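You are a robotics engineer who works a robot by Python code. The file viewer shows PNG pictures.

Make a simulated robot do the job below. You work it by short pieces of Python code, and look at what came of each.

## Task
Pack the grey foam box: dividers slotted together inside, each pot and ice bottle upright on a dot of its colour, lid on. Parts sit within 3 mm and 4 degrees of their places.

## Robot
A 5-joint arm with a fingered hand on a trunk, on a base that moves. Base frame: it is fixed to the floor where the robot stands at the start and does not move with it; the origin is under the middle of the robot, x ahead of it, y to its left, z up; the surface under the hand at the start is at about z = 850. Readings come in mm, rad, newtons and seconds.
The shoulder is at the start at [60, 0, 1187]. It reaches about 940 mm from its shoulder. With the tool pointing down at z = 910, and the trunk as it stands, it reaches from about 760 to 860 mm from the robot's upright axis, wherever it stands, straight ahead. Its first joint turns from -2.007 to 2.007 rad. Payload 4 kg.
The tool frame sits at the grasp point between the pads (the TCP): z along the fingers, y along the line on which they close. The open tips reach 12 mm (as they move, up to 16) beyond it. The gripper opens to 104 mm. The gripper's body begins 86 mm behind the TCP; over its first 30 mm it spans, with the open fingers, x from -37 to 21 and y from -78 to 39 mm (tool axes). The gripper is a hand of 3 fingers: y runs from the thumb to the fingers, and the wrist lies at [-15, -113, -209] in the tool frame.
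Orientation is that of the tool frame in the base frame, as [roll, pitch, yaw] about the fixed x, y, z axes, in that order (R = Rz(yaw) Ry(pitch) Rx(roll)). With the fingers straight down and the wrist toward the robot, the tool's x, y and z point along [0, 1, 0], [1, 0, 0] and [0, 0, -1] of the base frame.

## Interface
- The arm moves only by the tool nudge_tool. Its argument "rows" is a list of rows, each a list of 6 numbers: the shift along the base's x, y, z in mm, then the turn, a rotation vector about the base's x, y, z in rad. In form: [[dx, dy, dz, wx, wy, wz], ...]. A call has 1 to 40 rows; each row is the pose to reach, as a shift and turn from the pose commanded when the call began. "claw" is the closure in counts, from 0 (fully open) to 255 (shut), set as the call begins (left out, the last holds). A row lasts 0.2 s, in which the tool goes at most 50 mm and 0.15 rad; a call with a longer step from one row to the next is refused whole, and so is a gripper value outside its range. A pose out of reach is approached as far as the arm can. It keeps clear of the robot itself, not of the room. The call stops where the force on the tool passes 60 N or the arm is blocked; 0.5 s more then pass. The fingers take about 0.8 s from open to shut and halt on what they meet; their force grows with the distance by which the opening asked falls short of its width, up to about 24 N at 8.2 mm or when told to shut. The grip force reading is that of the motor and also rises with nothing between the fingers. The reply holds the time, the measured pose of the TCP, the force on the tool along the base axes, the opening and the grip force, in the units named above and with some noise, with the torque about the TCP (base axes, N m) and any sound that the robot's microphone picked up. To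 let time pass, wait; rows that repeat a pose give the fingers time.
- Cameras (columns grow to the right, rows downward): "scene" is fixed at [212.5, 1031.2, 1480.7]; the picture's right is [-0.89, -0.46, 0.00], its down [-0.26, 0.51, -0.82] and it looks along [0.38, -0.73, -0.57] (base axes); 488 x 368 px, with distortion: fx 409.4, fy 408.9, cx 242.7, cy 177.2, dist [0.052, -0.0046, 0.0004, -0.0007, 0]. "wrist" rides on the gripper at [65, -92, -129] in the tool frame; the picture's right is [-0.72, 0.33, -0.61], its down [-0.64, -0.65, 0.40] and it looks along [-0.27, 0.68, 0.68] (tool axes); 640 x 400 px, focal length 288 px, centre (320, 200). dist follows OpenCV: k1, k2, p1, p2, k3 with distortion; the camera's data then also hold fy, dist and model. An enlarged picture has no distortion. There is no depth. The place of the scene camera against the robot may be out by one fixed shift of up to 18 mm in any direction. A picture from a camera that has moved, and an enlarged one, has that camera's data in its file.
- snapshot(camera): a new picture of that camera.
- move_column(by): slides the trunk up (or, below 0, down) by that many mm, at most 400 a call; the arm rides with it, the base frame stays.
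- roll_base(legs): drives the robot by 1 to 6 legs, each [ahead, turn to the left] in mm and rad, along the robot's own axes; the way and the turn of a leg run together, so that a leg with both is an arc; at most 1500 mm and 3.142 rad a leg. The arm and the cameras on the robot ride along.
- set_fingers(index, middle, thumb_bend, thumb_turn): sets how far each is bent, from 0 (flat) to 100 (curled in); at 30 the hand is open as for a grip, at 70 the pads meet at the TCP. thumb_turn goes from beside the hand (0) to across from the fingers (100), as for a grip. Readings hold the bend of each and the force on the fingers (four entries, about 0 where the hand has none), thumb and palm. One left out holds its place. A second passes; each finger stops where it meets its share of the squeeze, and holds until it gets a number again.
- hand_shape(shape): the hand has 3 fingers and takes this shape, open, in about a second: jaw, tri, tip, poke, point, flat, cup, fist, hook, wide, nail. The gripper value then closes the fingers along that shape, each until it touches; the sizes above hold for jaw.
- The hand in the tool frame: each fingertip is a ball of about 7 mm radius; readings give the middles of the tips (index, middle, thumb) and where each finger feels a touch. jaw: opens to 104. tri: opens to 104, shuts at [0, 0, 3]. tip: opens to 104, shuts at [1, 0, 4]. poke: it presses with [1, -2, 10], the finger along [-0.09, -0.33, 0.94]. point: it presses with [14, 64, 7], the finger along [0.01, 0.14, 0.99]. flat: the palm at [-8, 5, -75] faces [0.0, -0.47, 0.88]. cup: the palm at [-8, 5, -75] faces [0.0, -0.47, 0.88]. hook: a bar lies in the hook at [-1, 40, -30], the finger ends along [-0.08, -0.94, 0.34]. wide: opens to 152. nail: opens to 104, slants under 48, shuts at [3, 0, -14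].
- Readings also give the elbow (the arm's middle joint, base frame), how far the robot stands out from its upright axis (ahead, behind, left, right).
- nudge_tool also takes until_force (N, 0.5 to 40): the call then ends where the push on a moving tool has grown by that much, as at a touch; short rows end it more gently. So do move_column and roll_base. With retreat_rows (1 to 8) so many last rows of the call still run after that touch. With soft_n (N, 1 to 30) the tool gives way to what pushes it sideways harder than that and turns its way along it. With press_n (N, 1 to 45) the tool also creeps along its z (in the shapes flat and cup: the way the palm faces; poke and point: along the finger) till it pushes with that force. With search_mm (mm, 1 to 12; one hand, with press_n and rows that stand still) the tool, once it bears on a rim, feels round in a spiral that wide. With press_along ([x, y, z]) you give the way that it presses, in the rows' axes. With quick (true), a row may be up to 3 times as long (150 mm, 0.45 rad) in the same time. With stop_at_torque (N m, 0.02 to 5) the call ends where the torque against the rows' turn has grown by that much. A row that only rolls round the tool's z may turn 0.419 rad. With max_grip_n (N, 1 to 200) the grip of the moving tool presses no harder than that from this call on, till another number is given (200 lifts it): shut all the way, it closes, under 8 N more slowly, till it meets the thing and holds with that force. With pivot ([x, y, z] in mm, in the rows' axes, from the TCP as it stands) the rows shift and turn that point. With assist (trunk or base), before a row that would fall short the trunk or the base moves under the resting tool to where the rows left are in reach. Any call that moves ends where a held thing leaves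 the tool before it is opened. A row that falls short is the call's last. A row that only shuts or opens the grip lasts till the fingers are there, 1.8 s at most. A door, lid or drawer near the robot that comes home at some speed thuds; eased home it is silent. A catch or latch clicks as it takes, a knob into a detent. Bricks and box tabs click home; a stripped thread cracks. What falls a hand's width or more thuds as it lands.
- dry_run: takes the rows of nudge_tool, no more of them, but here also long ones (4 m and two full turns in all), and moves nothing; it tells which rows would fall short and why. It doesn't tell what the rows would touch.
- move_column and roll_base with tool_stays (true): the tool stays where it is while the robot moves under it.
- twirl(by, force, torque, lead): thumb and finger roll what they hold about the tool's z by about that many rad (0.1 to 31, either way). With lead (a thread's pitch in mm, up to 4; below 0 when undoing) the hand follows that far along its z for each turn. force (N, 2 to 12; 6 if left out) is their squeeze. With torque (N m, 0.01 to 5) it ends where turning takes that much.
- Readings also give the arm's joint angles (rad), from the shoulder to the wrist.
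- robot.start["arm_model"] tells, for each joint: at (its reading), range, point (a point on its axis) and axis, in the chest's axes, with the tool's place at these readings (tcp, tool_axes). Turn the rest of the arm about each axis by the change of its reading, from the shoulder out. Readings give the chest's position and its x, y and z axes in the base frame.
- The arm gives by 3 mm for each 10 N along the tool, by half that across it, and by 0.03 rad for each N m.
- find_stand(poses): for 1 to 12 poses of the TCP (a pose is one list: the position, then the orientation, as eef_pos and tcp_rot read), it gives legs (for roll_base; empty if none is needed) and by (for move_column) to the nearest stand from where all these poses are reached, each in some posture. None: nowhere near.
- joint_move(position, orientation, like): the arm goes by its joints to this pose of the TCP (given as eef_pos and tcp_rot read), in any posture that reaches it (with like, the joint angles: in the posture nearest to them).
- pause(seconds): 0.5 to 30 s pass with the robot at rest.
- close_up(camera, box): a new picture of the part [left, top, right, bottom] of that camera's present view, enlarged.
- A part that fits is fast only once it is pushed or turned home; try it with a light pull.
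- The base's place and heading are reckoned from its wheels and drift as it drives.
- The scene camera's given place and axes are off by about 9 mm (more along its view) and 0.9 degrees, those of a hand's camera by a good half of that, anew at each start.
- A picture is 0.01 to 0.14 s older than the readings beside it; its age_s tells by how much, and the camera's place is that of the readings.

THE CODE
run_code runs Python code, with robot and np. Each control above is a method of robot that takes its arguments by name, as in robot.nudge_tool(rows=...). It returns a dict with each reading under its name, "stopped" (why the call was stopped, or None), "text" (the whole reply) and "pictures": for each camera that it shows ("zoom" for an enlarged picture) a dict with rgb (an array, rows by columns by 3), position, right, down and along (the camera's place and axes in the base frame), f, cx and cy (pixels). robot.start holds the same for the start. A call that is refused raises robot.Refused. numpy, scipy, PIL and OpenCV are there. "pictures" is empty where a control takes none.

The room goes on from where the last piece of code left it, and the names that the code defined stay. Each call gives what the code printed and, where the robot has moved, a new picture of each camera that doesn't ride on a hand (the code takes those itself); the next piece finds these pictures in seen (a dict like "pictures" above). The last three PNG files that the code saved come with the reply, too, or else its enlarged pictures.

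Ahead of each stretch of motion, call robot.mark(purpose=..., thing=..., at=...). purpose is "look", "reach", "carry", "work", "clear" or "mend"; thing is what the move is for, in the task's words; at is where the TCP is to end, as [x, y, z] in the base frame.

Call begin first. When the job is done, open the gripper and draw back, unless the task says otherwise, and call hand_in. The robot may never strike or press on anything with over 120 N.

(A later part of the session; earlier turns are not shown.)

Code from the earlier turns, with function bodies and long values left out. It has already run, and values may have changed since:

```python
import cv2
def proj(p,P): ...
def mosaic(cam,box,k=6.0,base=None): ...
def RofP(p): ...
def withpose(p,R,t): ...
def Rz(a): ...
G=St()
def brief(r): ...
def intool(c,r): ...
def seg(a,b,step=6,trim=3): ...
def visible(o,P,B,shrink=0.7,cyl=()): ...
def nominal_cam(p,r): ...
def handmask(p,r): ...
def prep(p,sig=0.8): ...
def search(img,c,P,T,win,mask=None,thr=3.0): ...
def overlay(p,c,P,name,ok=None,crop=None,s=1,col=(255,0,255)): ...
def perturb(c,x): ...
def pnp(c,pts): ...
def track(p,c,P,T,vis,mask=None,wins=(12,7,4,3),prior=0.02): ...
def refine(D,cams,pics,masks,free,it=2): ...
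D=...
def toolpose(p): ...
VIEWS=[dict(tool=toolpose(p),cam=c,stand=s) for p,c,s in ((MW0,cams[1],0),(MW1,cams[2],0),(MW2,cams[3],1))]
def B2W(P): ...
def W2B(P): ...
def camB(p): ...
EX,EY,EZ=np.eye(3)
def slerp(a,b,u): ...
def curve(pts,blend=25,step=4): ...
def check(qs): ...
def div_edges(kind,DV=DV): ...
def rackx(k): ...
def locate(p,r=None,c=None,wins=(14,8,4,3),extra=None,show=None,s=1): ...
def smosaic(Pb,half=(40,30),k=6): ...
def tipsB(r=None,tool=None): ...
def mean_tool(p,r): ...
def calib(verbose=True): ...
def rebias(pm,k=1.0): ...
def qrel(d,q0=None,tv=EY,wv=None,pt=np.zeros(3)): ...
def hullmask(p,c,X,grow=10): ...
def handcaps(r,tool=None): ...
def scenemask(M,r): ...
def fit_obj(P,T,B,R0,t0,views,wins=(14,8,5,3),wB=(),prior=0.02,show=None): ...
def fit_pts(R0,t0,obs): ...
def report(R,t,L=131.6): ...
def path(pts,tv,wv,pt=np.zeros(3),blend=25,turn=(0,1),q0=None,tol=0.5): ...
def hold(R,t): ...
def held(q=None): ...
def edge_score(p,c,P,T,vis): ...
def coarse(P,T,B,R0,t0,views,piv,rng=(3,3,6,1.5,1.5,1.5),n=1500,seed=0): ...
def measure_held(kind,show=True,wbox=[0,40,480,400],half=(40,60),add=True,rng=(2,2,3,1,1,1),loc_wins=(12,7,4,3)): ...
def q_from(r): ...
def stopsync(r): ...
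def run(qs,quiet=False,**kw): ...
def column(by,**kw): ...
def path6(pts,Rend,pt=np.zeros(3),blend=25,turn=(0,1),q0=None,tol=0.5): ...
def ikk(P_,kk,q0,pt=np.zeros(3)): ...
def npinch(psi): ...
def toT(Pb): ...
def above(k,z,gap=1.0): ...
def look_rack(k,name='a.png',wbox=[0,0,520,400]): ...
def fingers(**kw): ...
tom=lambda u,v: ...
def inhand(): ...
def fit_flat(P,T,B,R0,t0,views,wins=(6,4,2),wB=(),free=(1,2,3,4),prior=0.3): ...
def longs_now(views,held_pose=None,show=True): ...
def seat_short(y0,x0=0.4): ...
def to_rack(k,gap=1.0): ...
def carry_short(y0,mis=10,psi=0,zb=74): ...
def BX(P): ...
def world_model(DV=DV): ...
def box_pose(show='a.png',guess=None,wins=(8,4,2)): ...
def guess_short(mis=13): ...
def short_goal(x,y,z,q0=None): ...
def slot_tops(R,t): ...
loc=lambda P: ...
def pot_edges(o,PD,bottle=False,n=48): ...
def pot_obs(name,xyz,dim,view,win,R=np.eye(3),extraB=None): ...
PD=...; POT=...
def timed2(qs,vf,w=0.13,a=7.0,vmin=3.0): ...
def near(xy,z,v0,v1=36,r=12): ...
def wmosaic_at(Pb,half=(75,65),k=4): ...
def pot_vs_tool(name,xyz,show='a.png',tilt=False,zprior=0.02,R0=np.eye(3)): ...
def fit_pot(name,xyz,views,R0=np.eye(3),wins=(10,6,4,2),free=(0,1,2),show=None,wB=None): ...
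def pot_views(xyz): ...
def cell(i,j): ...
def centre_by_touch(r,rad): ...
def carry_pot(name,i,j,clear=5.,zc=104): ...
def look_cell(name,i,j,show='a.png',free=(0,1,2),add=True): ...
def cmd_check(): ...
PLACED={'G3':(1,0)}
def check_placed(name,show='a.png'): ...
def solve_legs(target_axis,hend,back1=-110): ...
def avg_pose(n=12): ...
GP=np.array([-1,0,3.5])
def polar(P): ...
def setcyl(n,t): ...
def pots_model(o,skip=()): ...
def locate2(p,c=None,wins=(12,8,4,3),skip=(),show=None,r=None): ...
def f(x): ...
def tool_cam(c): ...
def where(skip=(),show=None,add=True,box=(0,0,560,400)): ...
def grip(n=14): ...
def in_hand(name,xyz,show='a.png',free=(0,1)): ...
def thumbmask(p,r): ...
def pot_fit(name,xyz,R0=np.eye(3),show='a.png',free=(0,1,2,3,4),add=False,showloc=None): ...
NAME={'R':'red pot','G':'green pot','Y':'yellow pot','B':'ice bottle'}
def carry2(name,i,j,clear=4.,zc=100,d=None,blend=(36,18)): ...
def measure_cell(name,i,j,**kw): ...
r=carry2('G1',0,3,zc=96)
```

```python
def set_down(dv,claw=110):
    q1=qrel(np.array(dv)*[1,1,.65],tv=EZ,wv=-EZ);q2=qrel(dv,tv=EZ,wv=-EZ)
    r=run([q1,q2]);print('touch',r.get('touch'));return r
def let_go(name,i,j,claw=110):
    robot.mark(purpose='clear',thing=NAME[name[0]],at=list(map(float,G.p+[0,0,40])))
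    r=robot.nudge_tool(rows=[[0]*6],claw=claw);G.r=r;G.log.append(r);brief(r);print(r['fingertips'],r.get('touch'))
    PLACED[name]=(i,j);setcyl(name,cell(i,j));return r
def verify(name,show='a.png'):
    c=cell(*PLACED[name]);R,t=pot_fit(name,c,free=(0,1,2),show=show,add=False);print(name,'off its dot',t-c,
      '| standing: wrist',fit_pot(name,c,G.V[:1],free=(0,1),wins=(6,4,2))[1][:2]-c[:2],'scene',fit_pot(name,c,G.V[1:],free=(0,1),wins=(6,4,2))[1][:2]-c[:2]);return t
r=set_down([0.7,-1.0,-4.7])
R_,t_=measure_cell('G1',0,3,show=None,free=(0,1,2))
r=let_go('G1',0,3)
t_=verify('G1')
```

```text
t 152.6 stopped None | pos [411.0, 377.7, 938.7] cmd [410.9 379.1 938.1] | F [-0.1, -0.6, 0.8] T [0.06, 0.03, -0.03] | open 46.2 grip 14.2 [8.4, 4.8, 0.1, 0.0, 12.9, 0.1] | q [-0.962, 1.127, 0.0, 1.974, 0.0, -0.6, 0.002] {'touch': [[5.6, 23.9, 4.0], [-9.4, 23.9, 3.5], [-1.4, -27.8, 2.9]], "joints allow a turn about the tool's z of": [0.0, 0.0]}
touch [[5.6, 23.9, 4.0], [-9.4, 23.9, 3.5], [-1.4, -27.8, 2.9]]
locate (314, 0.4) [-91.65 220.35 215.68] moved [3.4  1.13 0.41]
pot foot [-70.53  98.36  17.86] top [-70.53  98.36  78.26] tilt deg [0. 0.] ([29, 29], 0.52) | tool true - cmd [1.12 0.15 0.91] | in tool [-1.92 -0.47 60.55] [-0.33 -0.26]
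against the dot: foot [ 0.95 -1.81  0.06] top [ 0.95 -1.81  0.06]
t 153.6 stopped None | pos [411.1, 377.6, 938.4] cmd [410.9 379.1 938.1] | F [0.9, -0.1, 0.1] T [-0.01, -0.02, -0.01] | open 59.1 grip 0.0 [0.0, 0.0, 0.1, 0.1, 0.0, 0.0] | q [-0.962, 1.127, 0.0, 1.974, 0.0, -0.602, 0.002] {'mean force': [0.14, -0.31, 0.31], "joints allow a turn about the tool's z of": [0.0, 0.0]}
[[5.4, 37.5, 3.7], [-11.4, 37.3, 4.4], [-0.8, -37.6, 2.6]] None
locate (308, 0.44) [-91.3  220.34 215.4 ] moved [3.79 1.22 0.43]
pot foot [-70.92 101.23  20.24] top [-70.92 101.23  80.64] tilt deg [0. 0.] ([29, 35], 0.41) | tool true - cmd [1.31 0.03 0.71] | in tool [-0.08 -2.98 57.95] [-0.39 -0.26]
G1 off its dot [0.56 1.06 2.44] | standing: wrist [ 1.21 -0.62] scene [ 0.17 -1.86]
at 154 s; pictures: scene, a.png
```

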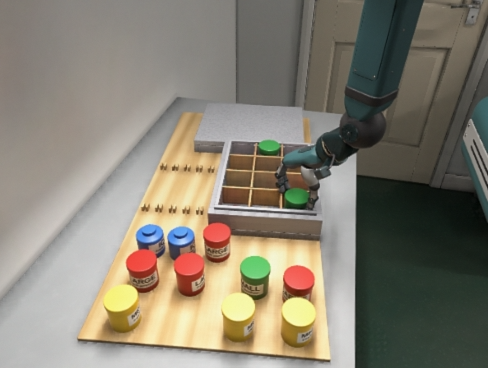

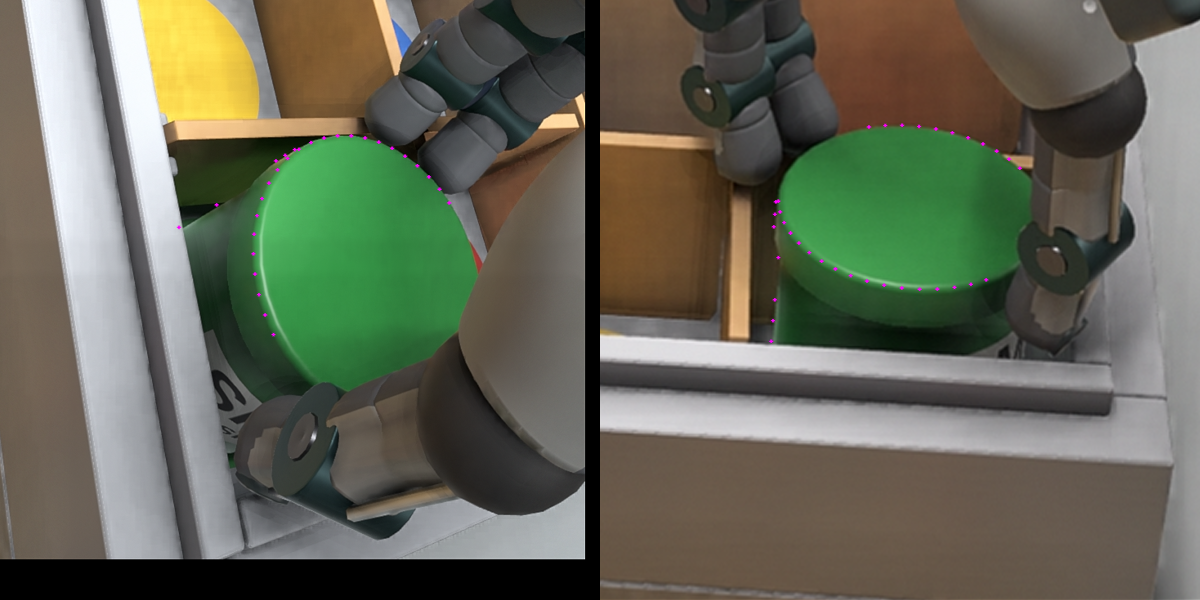

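```python
box_pose(show='b.png')
calib()
print([ (v['stand'],np.round(v['cam']['position'])) for v in VIEWS])
```

```text
box yaw 0.18 deg shift [-3.81 -1.09  0.  ] res 0.31
tip [-0.18  0.78]
tip [-0.04 -0.6 ]
tip [ 0.24 -0.31]
scene [ 0.14 -0.57  0.95]
scene [1.96 0.48 0.04]
scene [ 0.05 -0.43  0.69]
2 [-0.76 -0.76 -1.28] [ 2.73 -1.2   1.19]
2 [ 0.09 -1.21 -0.79] [ 3.37 -0.19  1.83]
2 [0.04 0.98 0.09] [-5.56  3.88 -2.54]
2 [0.59 0.95 0.48] [-6.33  4.15 -1.82]
mount [ 0.3  -0.05 -0.18] [ 7.29 -8.23 -9.97] scale 1.0077 z 860.57 stands [[516.92 298.58]
 [516.39 297.85]
 [515.46 316.38]] [22.   21.95 24.51]
[(0, array([-141., -171.,  456.])), (0, array([-287., -112.,  413.])), (1, array([-145.,   59.,  413.])), (1, array([ 87.,  40., 236.])), (1, array([-92.,  39., 266.])), (1, array([-73.,  39., 249.])), (1, array([-73.,  39., 238.])), (1, array([-72.,  39., 225.])), (1, array([-141.,   40.,  249.])), (1, array([-138.,   39.,  241.])), (1, array([-137.,   37.,  226.])), (1, array([-135.,   36.,  227.])), (1, array([-139.,   37.,  220.])), (1, array([ 93.,  27., 277.])), (1, array([254.,  65., 234.])), (1, array([-61., -79., 282.])), (1, array([-64., -79., 254.])), (1, array([195.,  65., 232.])), (1, array([-31., -46., 247.])), (1, array([134.,  67., 248.])), (1, array([-68.,  59., 282.])), (1, array([-82., -14., 294.])), (1, array([-88., -13., 218.])), (2, array([-112.,  312.,  248.])), (2, array([-117.,  324.,  198.])), (2, array([-93., 222., 220.])), (2, array([-92., 220., 216.]))]
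at 154 s; pictures: b.png
```

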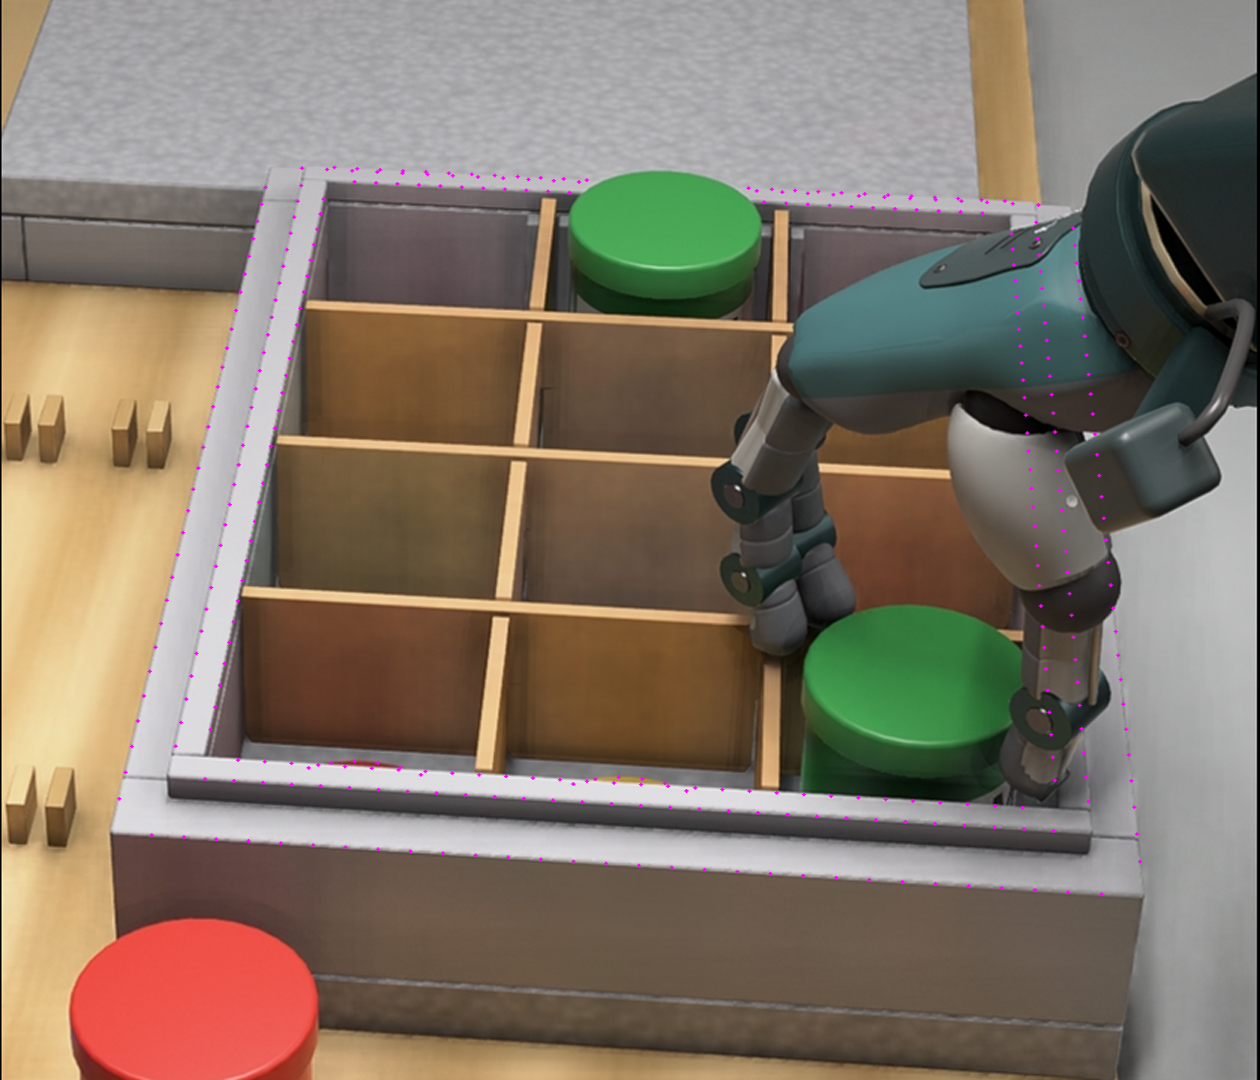

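```python
G.boxR,G.boxt=Rz(np.radians(.2)),np.array([-3.72,-.75,0])
setcyl('G1',cell(0,3)+[.7,-1.2,0])
p_,R_=tool_cam(G.c);print('d now',p_-W2B(G.p),'axis',W2B(G.Cp+G.CR@[60,0,0]))
HG=PD['h']-3.9
def reach2(name,d,hg=None,z1=112,z2=102,**kw):
    hg=HG if hg is None else hg
    t=np.array([*POT[name],hg])-d;p0=W2B(G.p+G.R@GP)
    robot.mark(purpose='reach',thing=NAME[name[0]],at=list(map(float,B2W(t)+[0,0,3.5])))
    qa=path([B2W([p0[0],p0[1],z1]),B2W([t[0],t[1],z2]),B2W(t)],EZ,-EZ,pt=GP,blend=[24,26])
    def vf(p,u):
        if u>.5 and np.hypot(*(p[:2]-t[:2]))<4: return 10
        return 42
    qs=timed2(qa,vf,a=6.5);print('elbow %.2f'%max(q[3] for q in qs))
    if check(qs): r=run(qs,**kw)
    return r
DP=np.array([0.4,-0.3,-0.3])   # true minus commanded, at the pots
p_,R_=tool_cam(VIEWS[-3]['cam']);print('at the first pick',p_-W2B([363.9,481.8,920.8]))
DP=p_-W2B([363.9,481.8,920.8])
r=reach2('R4',DP)
g,d=where(show='a.png');print('want',POT['R4'],HG)
```

```text
d now [ 0.41 -0.4   0.71] axis [-431.35  417.96  527.97]
at the first pick [-0.34 -0.05 -0.53]
elbow 2.31
15 rows: every row is in reach
t 156.9 stopped None | pos [322.6, 568.3, 920.8] cmd [322.3 567.5 921.6] | F [-0.2, -0.1, 0.1] T [0.02, -0.02, -0.02] | open 59.1 grip 0.1 [0.0, 0.1, 0.0, 0.0, 0.0, 0.0] | q [-1.374, 1.185, 0.0, 2.232, 0.0, -0.918, 0.005] {"joints allow a turn about the tool's z of": [0.0, 0.0]}
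locate (471, 0.45) [-141.86  406.59  197.4 ] moved [-0.91 -1.54 -0.82]
grasp point [-71.84 305.25  55.63] minus commanded [-0.43 -0.09 -1.43] turn mrad [ 3.77  1.98 -4.35]
want [-71.75 305.28] 56.524961101014476
at 157 s; pictures: scene, a.png
```

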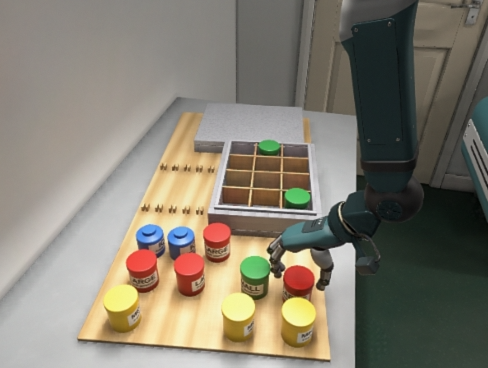

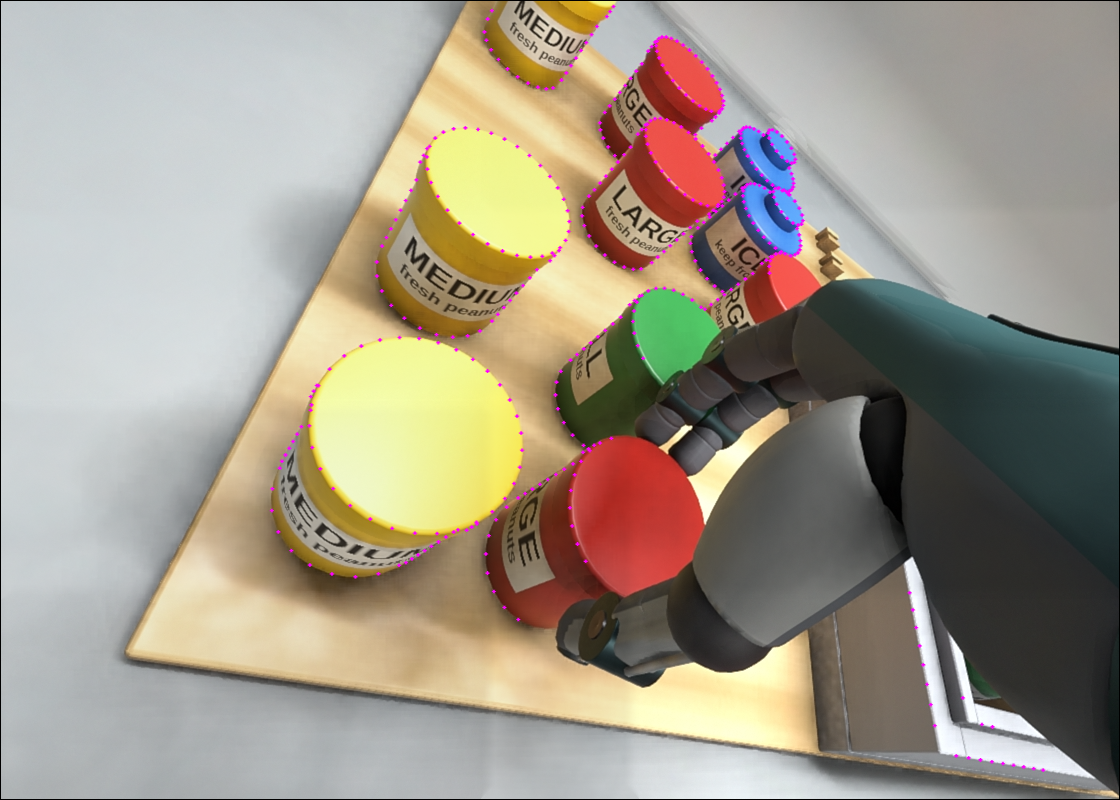

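```python
def take(name,n=14,show='b.png'):
    r=grip(n);F=r['finger forces'] if 'finger forces' in r else None
    ct=centre_by_touch(r,27.4) if name[0]!='B' else None
    R,t=pot_fit(name,[*POT[name],0],free=(0,1),show=show)
    p,Rt=G.true;ot=Rt.T@(t-p)*G.sc;print('by touch',ct,'by camera',ot)
    if ct is not None:
        assert 44<r['opening']<50 and np.linalg.norm(ct-ot[:2])<3
        ot[:2]=(ot[:2]*2+ct)/3
    G.oR=np.diag([1.,-1,-1]);G.ot=ot;return r
def measure2(name,i,j,show='a.png'):
    """foot of the held pot against its dot: by the located hand, and by the cap's outline at that height"""
    R0,t0=held();pot_fit(name,t0+G.d,free=(0,1),add=True,show=None);p,Rt=G.true;tk=p+Rt@G.ot/G.sc;c=cell(i,j)
    R,tv,st=fit_pot(name,tk,G.V,free=(0,1),wins=(6,4,2),show=show)
    tw=fit_pot(name,tk,G.V[:1],free=(0,1),wins=(6,4,2))[1];ts=fit_pot(name,tk,G.V[1:],free=(0,1),wins=(6,4,2))[1]
    print('against the dot: by hand',tk-c,'cap both',tv-c,st,'wrist',tw-c,'scene',ts-c);e=(tk+tv)/2-c;return e
DC=np.array([0.4,-0.4,0.7])
r=take('R4')
r=carry2('R4',0,2,d=DC,clear=3.5)
e=measure2('R4',0,2)
```

```text
t 158.2 stopped None | pos [322.5, 568.3, 921.2] cmd [322.3 567.5 921.6] | F [0.0, -0.3, 0.7] T [0.0, -0.03, 0.0] | open 45.9 grip 14.3 [7.9, 4.8, 0.1, 0.0, 12.5, 0.0] | q [-1.374, 1.185, 0.0, 2.234, 0.0, -0.918, 0.005] {'mean force': [-0.05, 0.04, -0.14], 'touch': [[4.1, 25.2, 4.1], [-10.8, 24.7, 5.0], [-0.1, -27.3, 4.3]], "joints allow a turn about the tool's z of": [0.0, 0.0]}
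[[6.2, 29.8, 3.6], [-11.1, 29.9, 4.4], [0.2, -32.5, 2.9]] [[4.1, 25.2, 4.1], [-10.8, 24.7, 5.0], [-0.1, -27.3, 4.3]]
locate (447, 0.46) [-141.98  406.63  197.8 ] moved [-0.93 -1.54 -0.8 ]
pot foot [-72.34 305.49   0.  ] top [-72.34 305.49  60.4 ] tilt deg [0. 0.] ([45, 41], 0.63) | tool true - cmd [-0.46 -0.08 -0.97] | in tool [-1.11 -0.36 60.02] [ 0.17 -0.15]
by touch [-1.78 -1.  ] by camera [-1.11 -0.36 60.02]
least side gap 11.5 elbow 2.40
21 rows: every row is in reach
t 163.1 stopped None | pos [437.0, 316.7, 940.8] cmd [436.9 317.8 941.3] | F [-0.6, -0.9, -0.7] T [0.01, 0.0, 0.02] | open 45.5 grip 14.1 [7.5, 4.7, 0.1, 0.0, 12.7, 0.0] | q [-0.869, 1.147, 0.0, 1.831, 0.0, -0.48, 0.002] {'touch': [[5.0, 25.6, 4.5], [-10.2, 25.1, 4.6], [-0.2, -27.0, 4.0]], "joints allow a turn about the tool's z of": [0.0, 0.0]}
locate (368, 0.3) [-83.35 155.65 218.44] moved [-0.52  0.5   0.21]
pot foot [-71.36  32.27  19.63] top [-71.36  32.27  80.03] tilt deg [0. 0.] ([23, 28], 0.42) | tool true - cmd [0.16 0.02 0.1 ] | in tool [-1.86  0.42 61.09] [ 0.06 -0.19]
against the dot: by hand [-0.33  0.61  2.9 ] cap both [0.03 0.3  2.9 ] ([24, 27], 0.97) wrist [-0.03  0.23  2.9 ] scene [-0.13  1.21  2.9 ]
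at 163 s; pictures: scene, b.png, a.png
```

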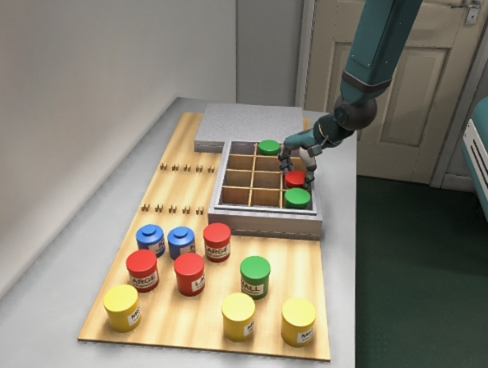

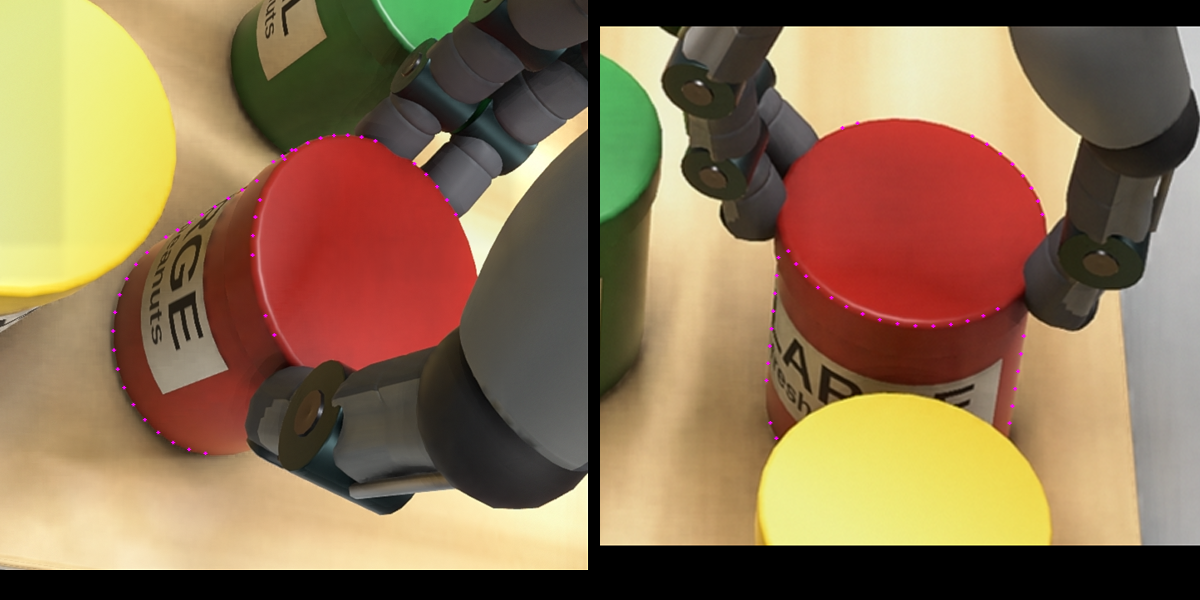

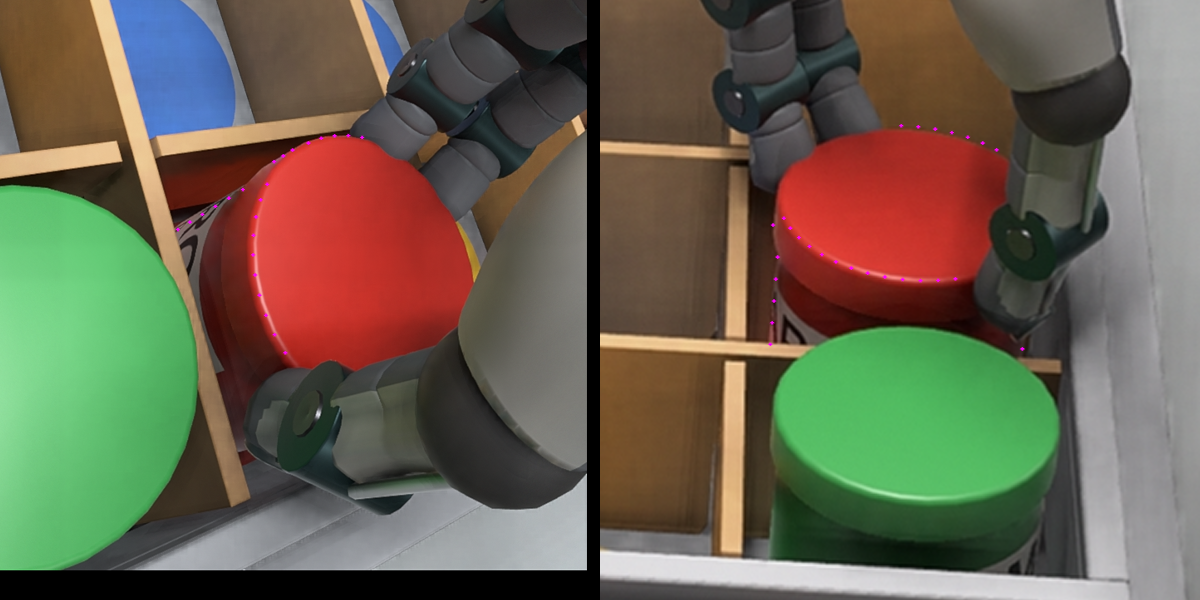

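```python
def others(c=None,Mw=None,show=None):
    """placed pots against their dots in the last located wrist picture"""
    c=c or G.c;Mw=Mw or G.Mw;m=handmask(Mw,G.r)
    for n,(i,j) in PLACED.items():
        c0=cell(i,j);top=c0+[0,0,60];z=(top-c['position'])@c['along']
        if z<40: continue
        try:
            R,t,st=fit_pot(n,c0,[(Mw,c,m)],free=(0,1),wins=(8,4,2))
            if st[0][0]>=20: print('  ',n,(t-c0)[:2],st);SEEN.setdefault(n,[]).append(((t-c0)[:2],st[0][0]))
        except Exception as ex: pass
SEEN={}
others()
r=set_down([-e[0],-e[1],-e[2]+.4])
r=let_go('R4',0,2)
t_=verify('R4')
```

```text
G1 [ 0.23 -0.68] ([73], 1.1)
t 163.7 stopped None | pos [438.4, 317.1, 939.9] cmd [437.3 317.4 938.8] | F [0.6, 0.1, 0.5] T [-0.02, 0.02, 0.0] | open 45.5 grip 13.9 [7.7, 4.9, 0.1, 0.0, 12.9, 0.0] | q [-0.869, 1.152, 0.0, 1.826, 0.0, -0.48, 0.003] {'touch': [[4.9, 26.0, 4.5], [-9.5, 24.8, 4.6], [-0.3, -27.0, 3.9]], "joints allow a turn about the tool's z of": [0.0, 0.0]}
touch [[4.9, 26.0, 4.5], [-9.5, 24.8, 4.6], [-0.3, -27.0, 3.9]]
t 164.6 stopped None | pos [438.3, 317.1, 939.7] cmd [437.3 317.4 938.8] | F [0.3, 0.1, 0.1] T [-0.02, 0.01, 0.01] | open 59.1 grip 0.1 [0.0, 0.0, 0.1, 0.0, 0.0, 0.0] | q [-0.869, 1.154, 0.0, 1.826, 0.0, -0.48, 0.003] {'mean force': [0.13, -0.23, 0.32], "joints allow a turn about the tool's z of": [0.0, 0.0]}
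[[6.3, 37.0, 4.1], [-10.6, 37.5, 4.6], [-0.3, -38.3, 3.6]] None
locate (362, 0.3) [-83.19 155.51 216.35] moved [-0.01  0.88 -0.11]
pot foot [-70.86  32.33  17.69] top [-70.86  32.33  78.09] tilt deg [0. 0.] ([30, 32], 0.33) | tool true - cmd [0.22 0.41 0.44] | in tool [-1.61  0.52 60.88] [ 0.1 -0.2]
R4 off its dot [ 0.43 -0.41 -0.11] | standing: wrist [ 0.63 -0.29] scene [ 0.26 -0.23]
at 165 s; pictures: scene, a.png
```

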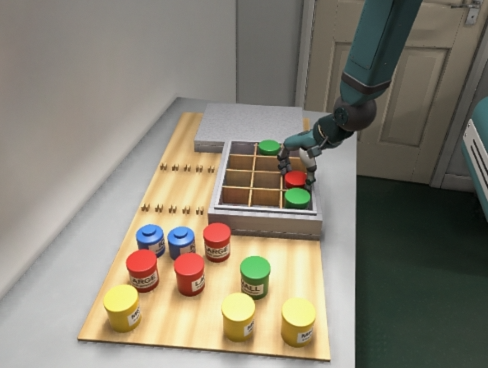

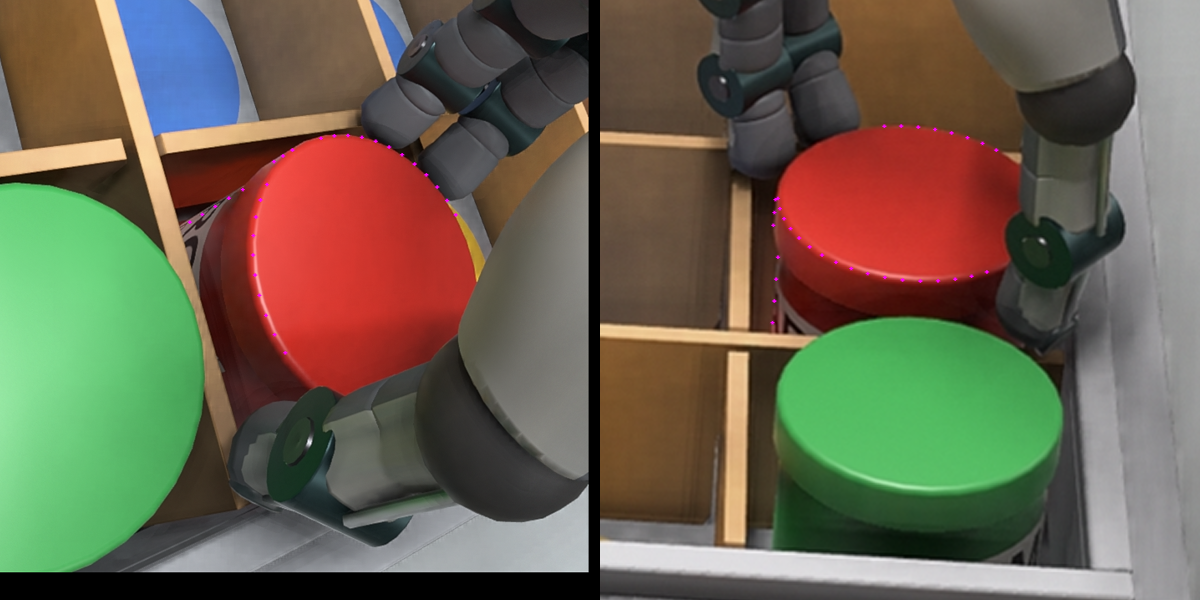

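```python
DP=np.array([-.45,-.1,-1.0])
r=reach2('Y3',DP)
g,d=where(show='a.png');print('want',POT['Y3'],HG)
```

```text
elbow 2.35
18 rows: every row is in reach
t 168.6 stopped None | pos [295.5, 634.2, 922.1] cmd [294.5 633.2 922. ] | F [-0.8, -0.2, 0.3] T [-0.05, 0.0, -0.04] | open 59.3 grip 0.1 [0.0, 0.0, 0.1, 0.0, 0.0, 0.1] | q [-1.56, 1.189, 0.0, 2.265, 0.0, -0.953, 0.0] {"joints allow a turn about the tool's z of": [0.0, 0.0]}
locate (184, 0.38) [-157.11  462.47  199.42] moved [-0.45 -1.6   0.72]
grasp point [-69.27 376.18  57.62] minus commanded [-0.02  0.13  0.09] turn mrad [2.64 3.77 0.09]
want [-69.7  375.95] 56.524961101014476
at 169 s; pictures: scene, a.png
```

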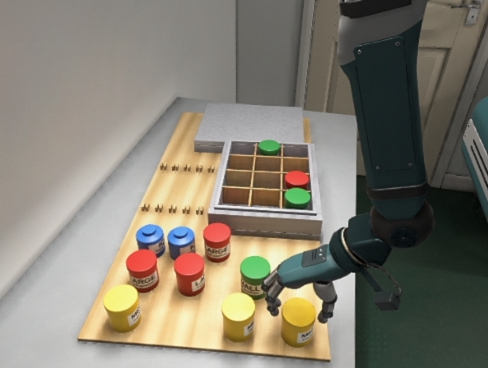

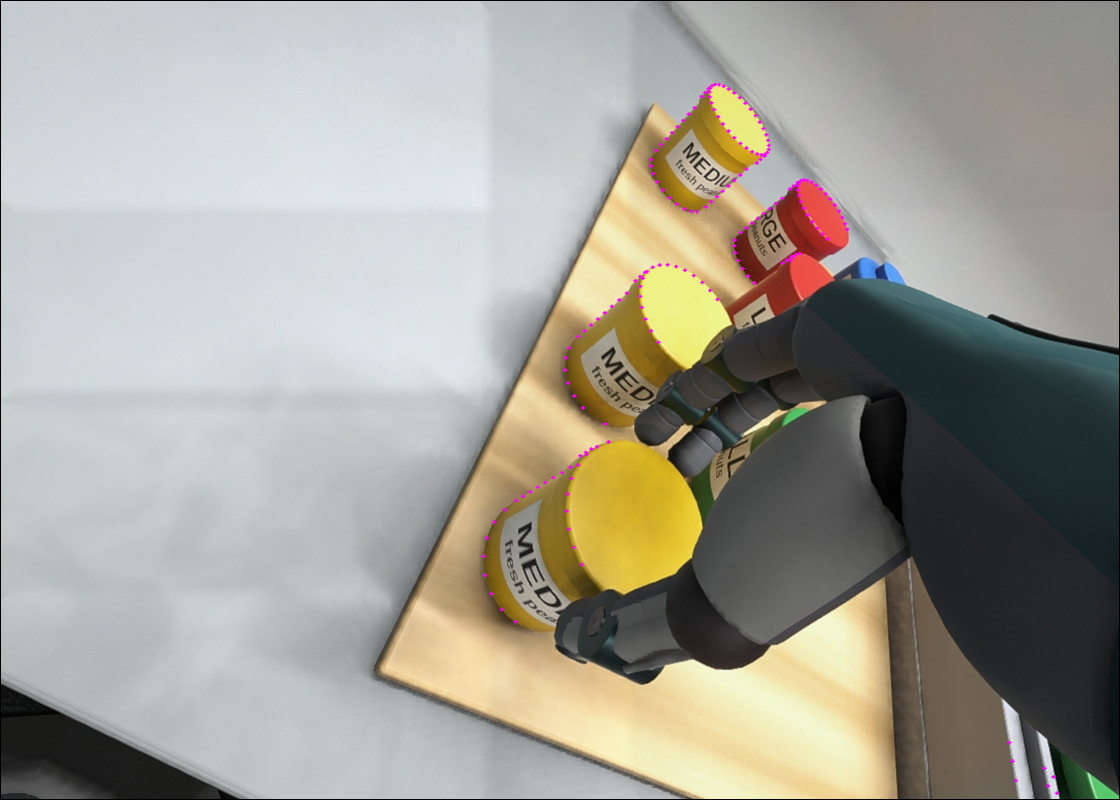

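```python
r=take('Y3')
DC=np.array([0.2,0.2,0.3])
r=carry2('Y3',0,1,d=DC,clear=3.)
e=measure2('Y3',0,1);others()
```

```text
t 169.7 stopped None | pos [295.5, 634.1, 922.2] cmd [294.5 633.2 922. ] | F [-0.1, 0.3, -0.3] T [0.01, 0.01, 0.0] | open 46.3 grip 13.8 [5.8, 4.2, 0.2, 0.0, 10.1, 0.0] | q [-1.56, 1.189, 0.0, 2.265, 0.0, -0.953, 0.0] {'mean force': [-0.05, 0.07, -0.01], 'touch': [[3.2, 25.1, 3.6], [-9.4, 24.0, 4.6], [0.4, -26.9, 4.1]], "joints allow a turn about the tool's z of": [0.0, 0.0]}
[[6.0, 30.0, 3.8], [-11.7, 28.8, 3.4], [0.2, -33.1, 3.2]] [[3.2, 25.1, 3.6], [-9.4, 24.0, 4.6], [0.4, -26.9, 4.1]]
locate (160, 0.41) [-157.85  462.38  200.  ] moved [-1.14 -1.6   1.2 ]
pot foot [-71.16 375.96   0.  ] top [-71.16 375.96  60.4 ] tilt deg [0. 0.] ([47, 51], 0.59) | tool true - cmd [-0.76  0.18  0.57] | in tool [-1.64 -0.84 62.04] [ 0.18 -0.25]
by touch [-0.56 -1.32] by camera [-1.64 -0.84 62.04]
least side gap 12.7 elbow 2.46
25 rows: every row is in reach
t 175.2 stopped None | pos [466.6, 254.9, 944.4] cmd [466.2 255.2 943.3] | F [-0.4, 0.5, -1.6] T [0.03, 0.0, 0.0] | open 44.7 grip 13.8 [7.1, 5.8, 0.0, 0.1, 12.8, 0.0] | q [-0.792, 1.19, 0.0, 1.639, 0.0, -0.33, 0.0] {'touch': [[4.8, 24.9, 4.6], [-10.3, 23.5, 4.8], [1.2, -27.5, 4.0]], "joints allow a turn about the tool's z of": [0.0, 0.0]}
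locate (335, 0.3) [-72.29  87.86 221.63] moved [0.95 1.64 0.21]
pot foot [-70.16 -35.79  21.07] top [-70.16 -35.79  81.47] tilt deg [0. 0.] ([28, 25], 0.55) | tool true - cmd [0.9  0.15 1.34] | in tool [-1.69  0.29 62.81] [-0.06 -0.31]
against the dot: by hand [0.44 0.17 4.04] cap both [ 0.77 -0.46  4.04] ([26, 26], 0.46) wrist [ 0.78 -0.49  4.04] scene [ 0.5  -0.07  4.04]
   G3 [ 0.73 -0.54] ([29], 0.29)
   R4 [0.08 0.2 ] ([62], 0.74)
at 175 s; pictures: scene, b.png, a.png
```

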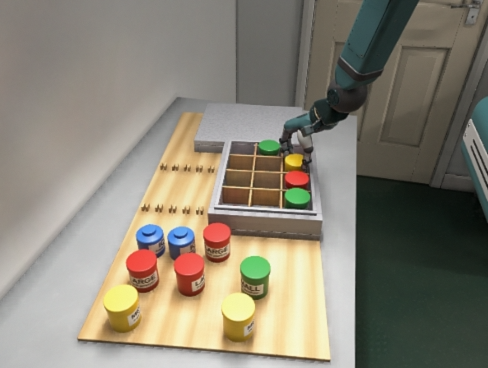

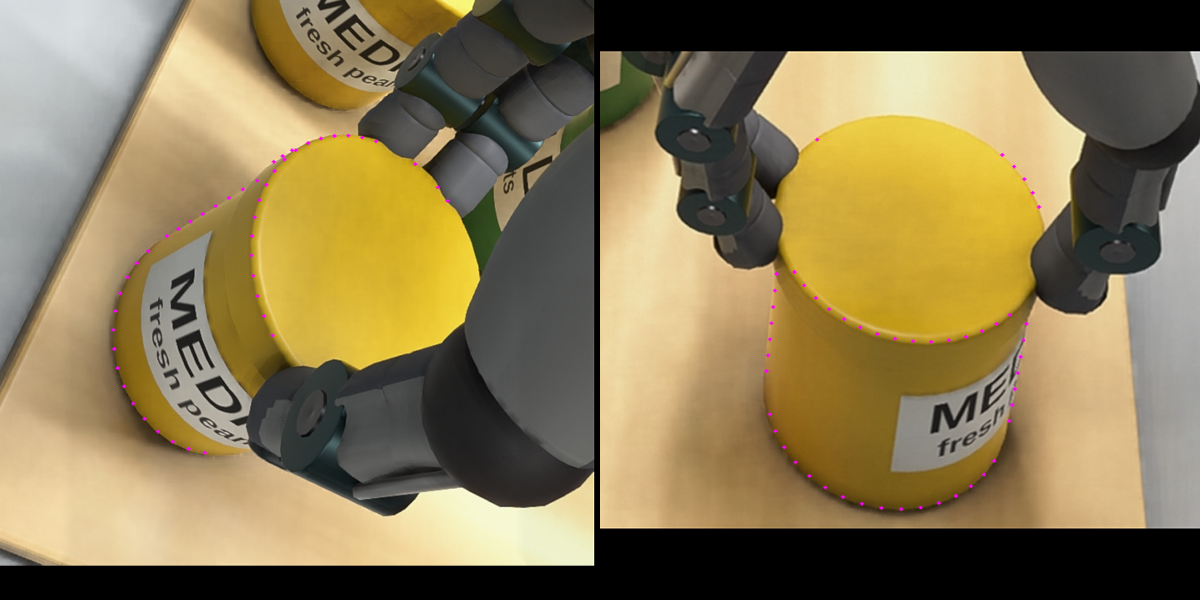

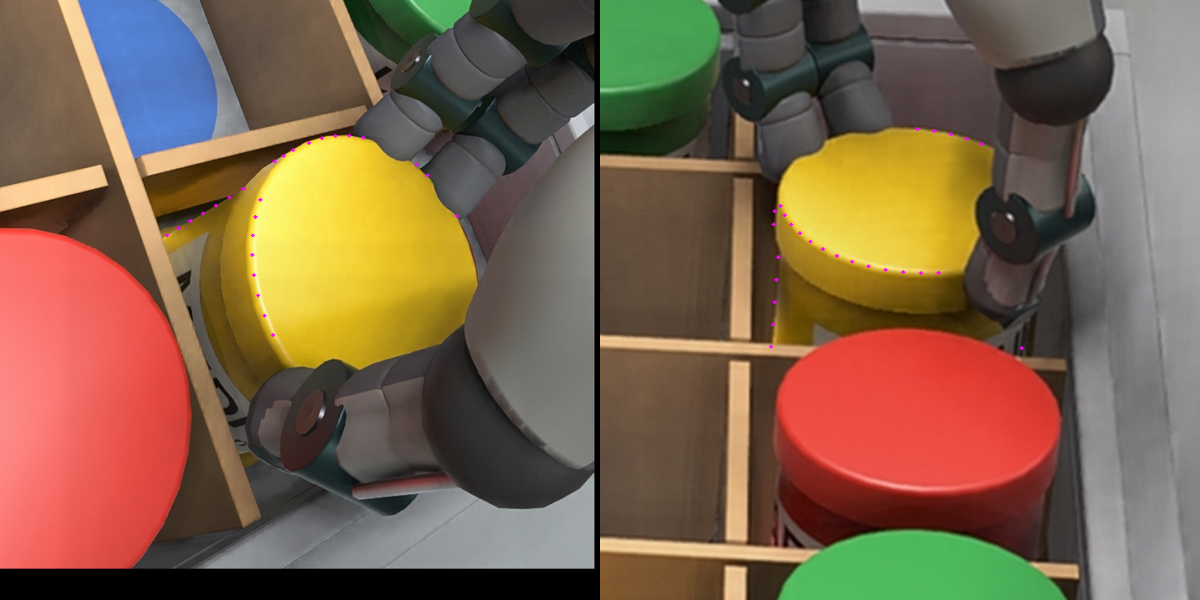

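```python
r=set_down([-e[0],-e[1],-e[2]+.2])
r=let_go('Y3',0,1)
t_=verify('Y3',show='b.png')
c0=cell(0,1);ok=np.linalg.norm(fit_pot('Y3',c0,G.V,free=(0,1),wins=(6,4,2))[1][:2]-c0[:2])<2
if ok:
    HG=PD['h']-4.4;DP=np.array([-.3,0,-.2])
    r=reach2('Y2',DP)
    g,d=where(show='a.png');print('want',POT['Y2'],HG)
```

```text
t 175.9 stopped None | pos [466.8, 254.1, 940.1] cmd [465.6 255.1 939.4] | F [-0.4, -0.7, 0.6] T [0.0, 0.0, -0.03] | open 44.7 grip 14.3 [7.2, 5.9, 0.0, 0.1, 13.0, 0.0] | q [-0.792, 1.201, 0.0, 1.632, 0.0, -0.333, 0.0] {'touch': [[5.2, 25.0, 2.8], [-10.1, 23.8, 4.6], [0.9, -27.7, 3.8]], "joints allow a turn about the tool's z of": [0.0, 0.0]}
touch [[5.2, 25.0, 2.8], [-10.1, 23.8, 4.6], [0.9, -27.7, 3.8]]
t 176.9 stopped None | pos [466.7, 254.3, 939.6] cmd [465.6 255.1 939.4] | F [-0.5, 0.0, 0.3] T [-0.02, 0.01, 0.0] | open 59.4 grip 0.0 [0.0, 0.1, 0.0, 0.1, 0.0, 0.0] | q [-0.792, 1.203, 0.0, 1.632, 0.0, -0.335, 0.0] {'mean force': [-0.07, -0.36, 0.77], "joints allow a turn about the tool's z of": [0.0, 0.0]}
[[5.9, 36.9, 4.5], [-11.4, 36.8, 4.4], [0.2, -37.6, 3.2]] None
locate (332, 0.29) [-72.9   87.78 217.07] moved [ 0.41 -0.    0.91]
pot foot [-70.91 -35.59  17.53] top [-70.91 -35.59  77.93] tilt deg [0. 0.] ([30, 28], 0.45) | tool true - cmd [ 0.92 -0.09  0.61] | in tool [-1.65 -0.08 61.8 ] [-0.06 -0.29]
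Y3 off its dot [ 0.14 -0.88 -0.27] | standing: wrist [ 0.13 -0.69] scene [-0.11 -0.39]
elbow 2.11
20 rows: every row is in reach
t 181.2 stopped None | pos [384.0, 674.1, 919.9] cmd [383.7 673.7 920.7] | F [-0.5, -0.2, -0.7] T [-0.01, 0.03, 0.03] | open 59.3 grip 0.1 [0.0, 0.1, 0.0, 0.0, 0.0, 0.0] | q [-1.593, 1.173, 0.0, 2.002, 0.0, -0.675, 0.007] {"joints allow a turn about the tool's z of": [0.0, 0.0]}
locate (142, 0.4) [-62.49 460.48 197.15] moved [-1.16 -0.36 -0.78]
grasp point [ 28.28 376.82  55.6 ] minus commanded [ 0.28  0.9  -0.62] turn mrad [ 3.25  0.31 -3.48]
want [ 27.7  375.93] 56.024961101014476
at 181 s; pictures: scene, b.png, a.png
```

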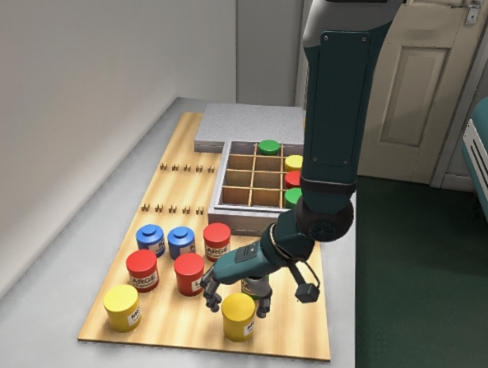

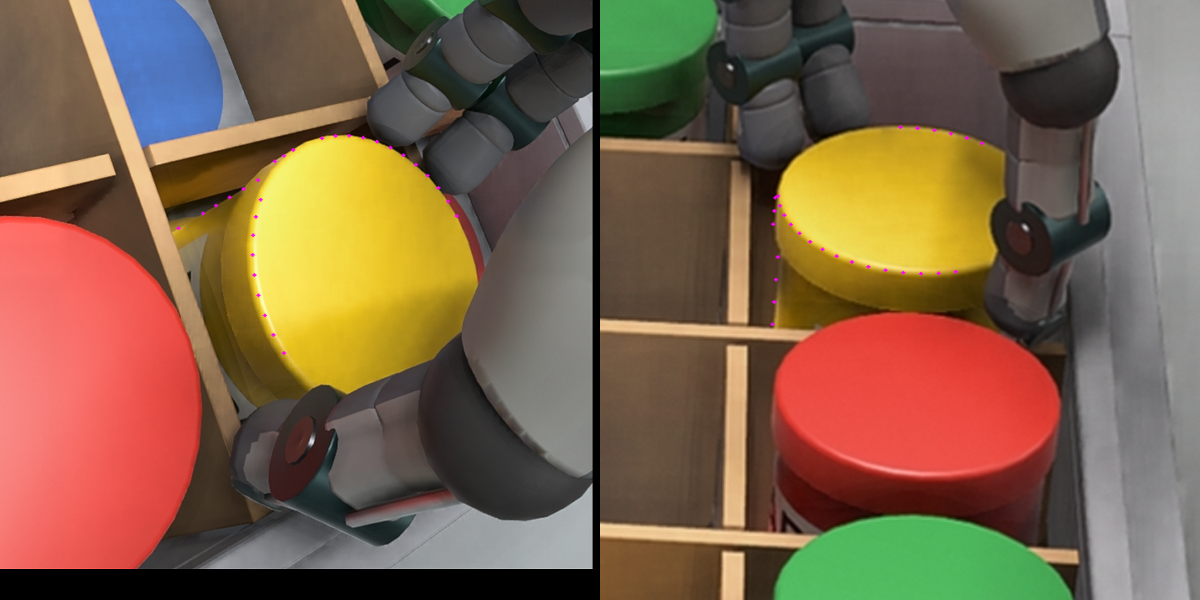

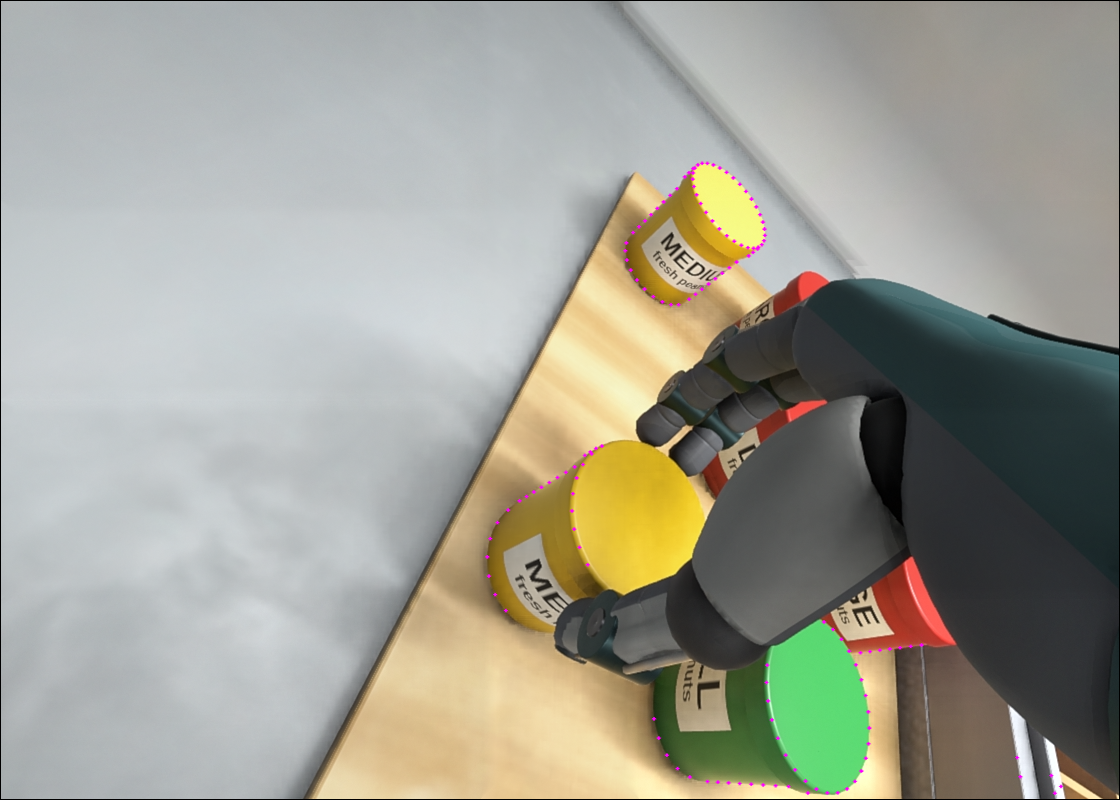

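```python
r=take('Y2')
DC=np.array([0.5,0.1,0.5])
r=carry2('Y2',1,3,d=DC,clear=3.)
e=measure2('Y2',1,3);others()
```

```text
t 182.5 stopped None | pos [383.6, 673.7, 920.0] cmd [383.7 673.7 920.7] | F [-0.3, 0.0, 0.1] T [0.0, -0.01, 0.0] | open 45.5 grip 13.3 [8.1, 5.1, 0.0, 0.0, 13.0, 0.0] | q [-1.593, 1.173, 0.0, 2.004, 0.0, -0.679, 0.005] {'mean force': [0.14, -0.1, 0.27], 'touch': [[5.6, 25.1, 4.3], [-9.4, 26.0, 5.3], [-1.2, -27.7, 4.8]], "joints allow a turn about the tool's z of": [0.0, 0.0]}
[[6.7, 30.1, 4.2], [-10.4, 29.1, 4.4], [0.2, -32.2, 3.4]] [[5.6, 25.1, 4.3], [-9.4, 26.0, 5.3], [-1.2, -27.7, 4.8]]
locate (118, 0.43) [-61.54 461.52 198.68] moved [0.45 0.92 0.87]
pot foot [ 27.49 376.83   0.  ] top [ 27.49 376.83  60.4 ] tilt deg [0. 0.] ([40, 42], 0.89) | tool true - cmd [0.21 1.67 0.41] | in tool [-2.14 -0.32 60.56] [ 0.27 -0.27]
by touch [-1.29 -0.91] by camera [-2.14 -0.32 60.56]
least side gap 12.2 elbow 2.18
21 rows: every row is in reach
t 187.3 stopped None | pos [469.8, 408.2, 942.2] cmd [470.3 408.1 941.6] | F [-0.4, -0.2, -0.3] T [0.01, 0.0, -0.03] | open 45.5 grip 14.0 [8.1, 5.4, 0.0, 0.0, 13.3, 0.0] | q [-1.049, 1.148, 0.0, 1.813, 0.0, -0.463, 0.0] {'touch': [[5.9, 25.5, 3.3], [-10.2, 25.2, 4.0], [0.1, -27.0, 2.8]], "joints allow a turn about the tool's z of": [0.0, 0.0]}
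locate (368, 0.5) [-37.52 219.34 218.14] moved [-0.36  0.8  -1.5 ]
pot foot [ -4.35 100.84  20.71] top [ -4.35 100.84  81.11] tilt deg [0. 0.] ([32, 23], 0.76) | tool true - cmd [ 0.31 -0.24 -0.1 ] | in tool [-1.26 -0.97 60.05] [-0.06 -0.08]
against the dot: by hand [-0.29 -0.33  2.4 ] cap both [ 0.21 -1.19  2.4 ] ([28, 27], 0.86) wrist [-0.19  0.16  2.4 ] scene [-0.09 -1.43  2.4 ]
   R4 [0.2  0.14] ([40], 0.3)
   Y3 [-0.32 -0.03] ([60], 0.76)
at 187 s; pictures: scene, b.png, a.png
```

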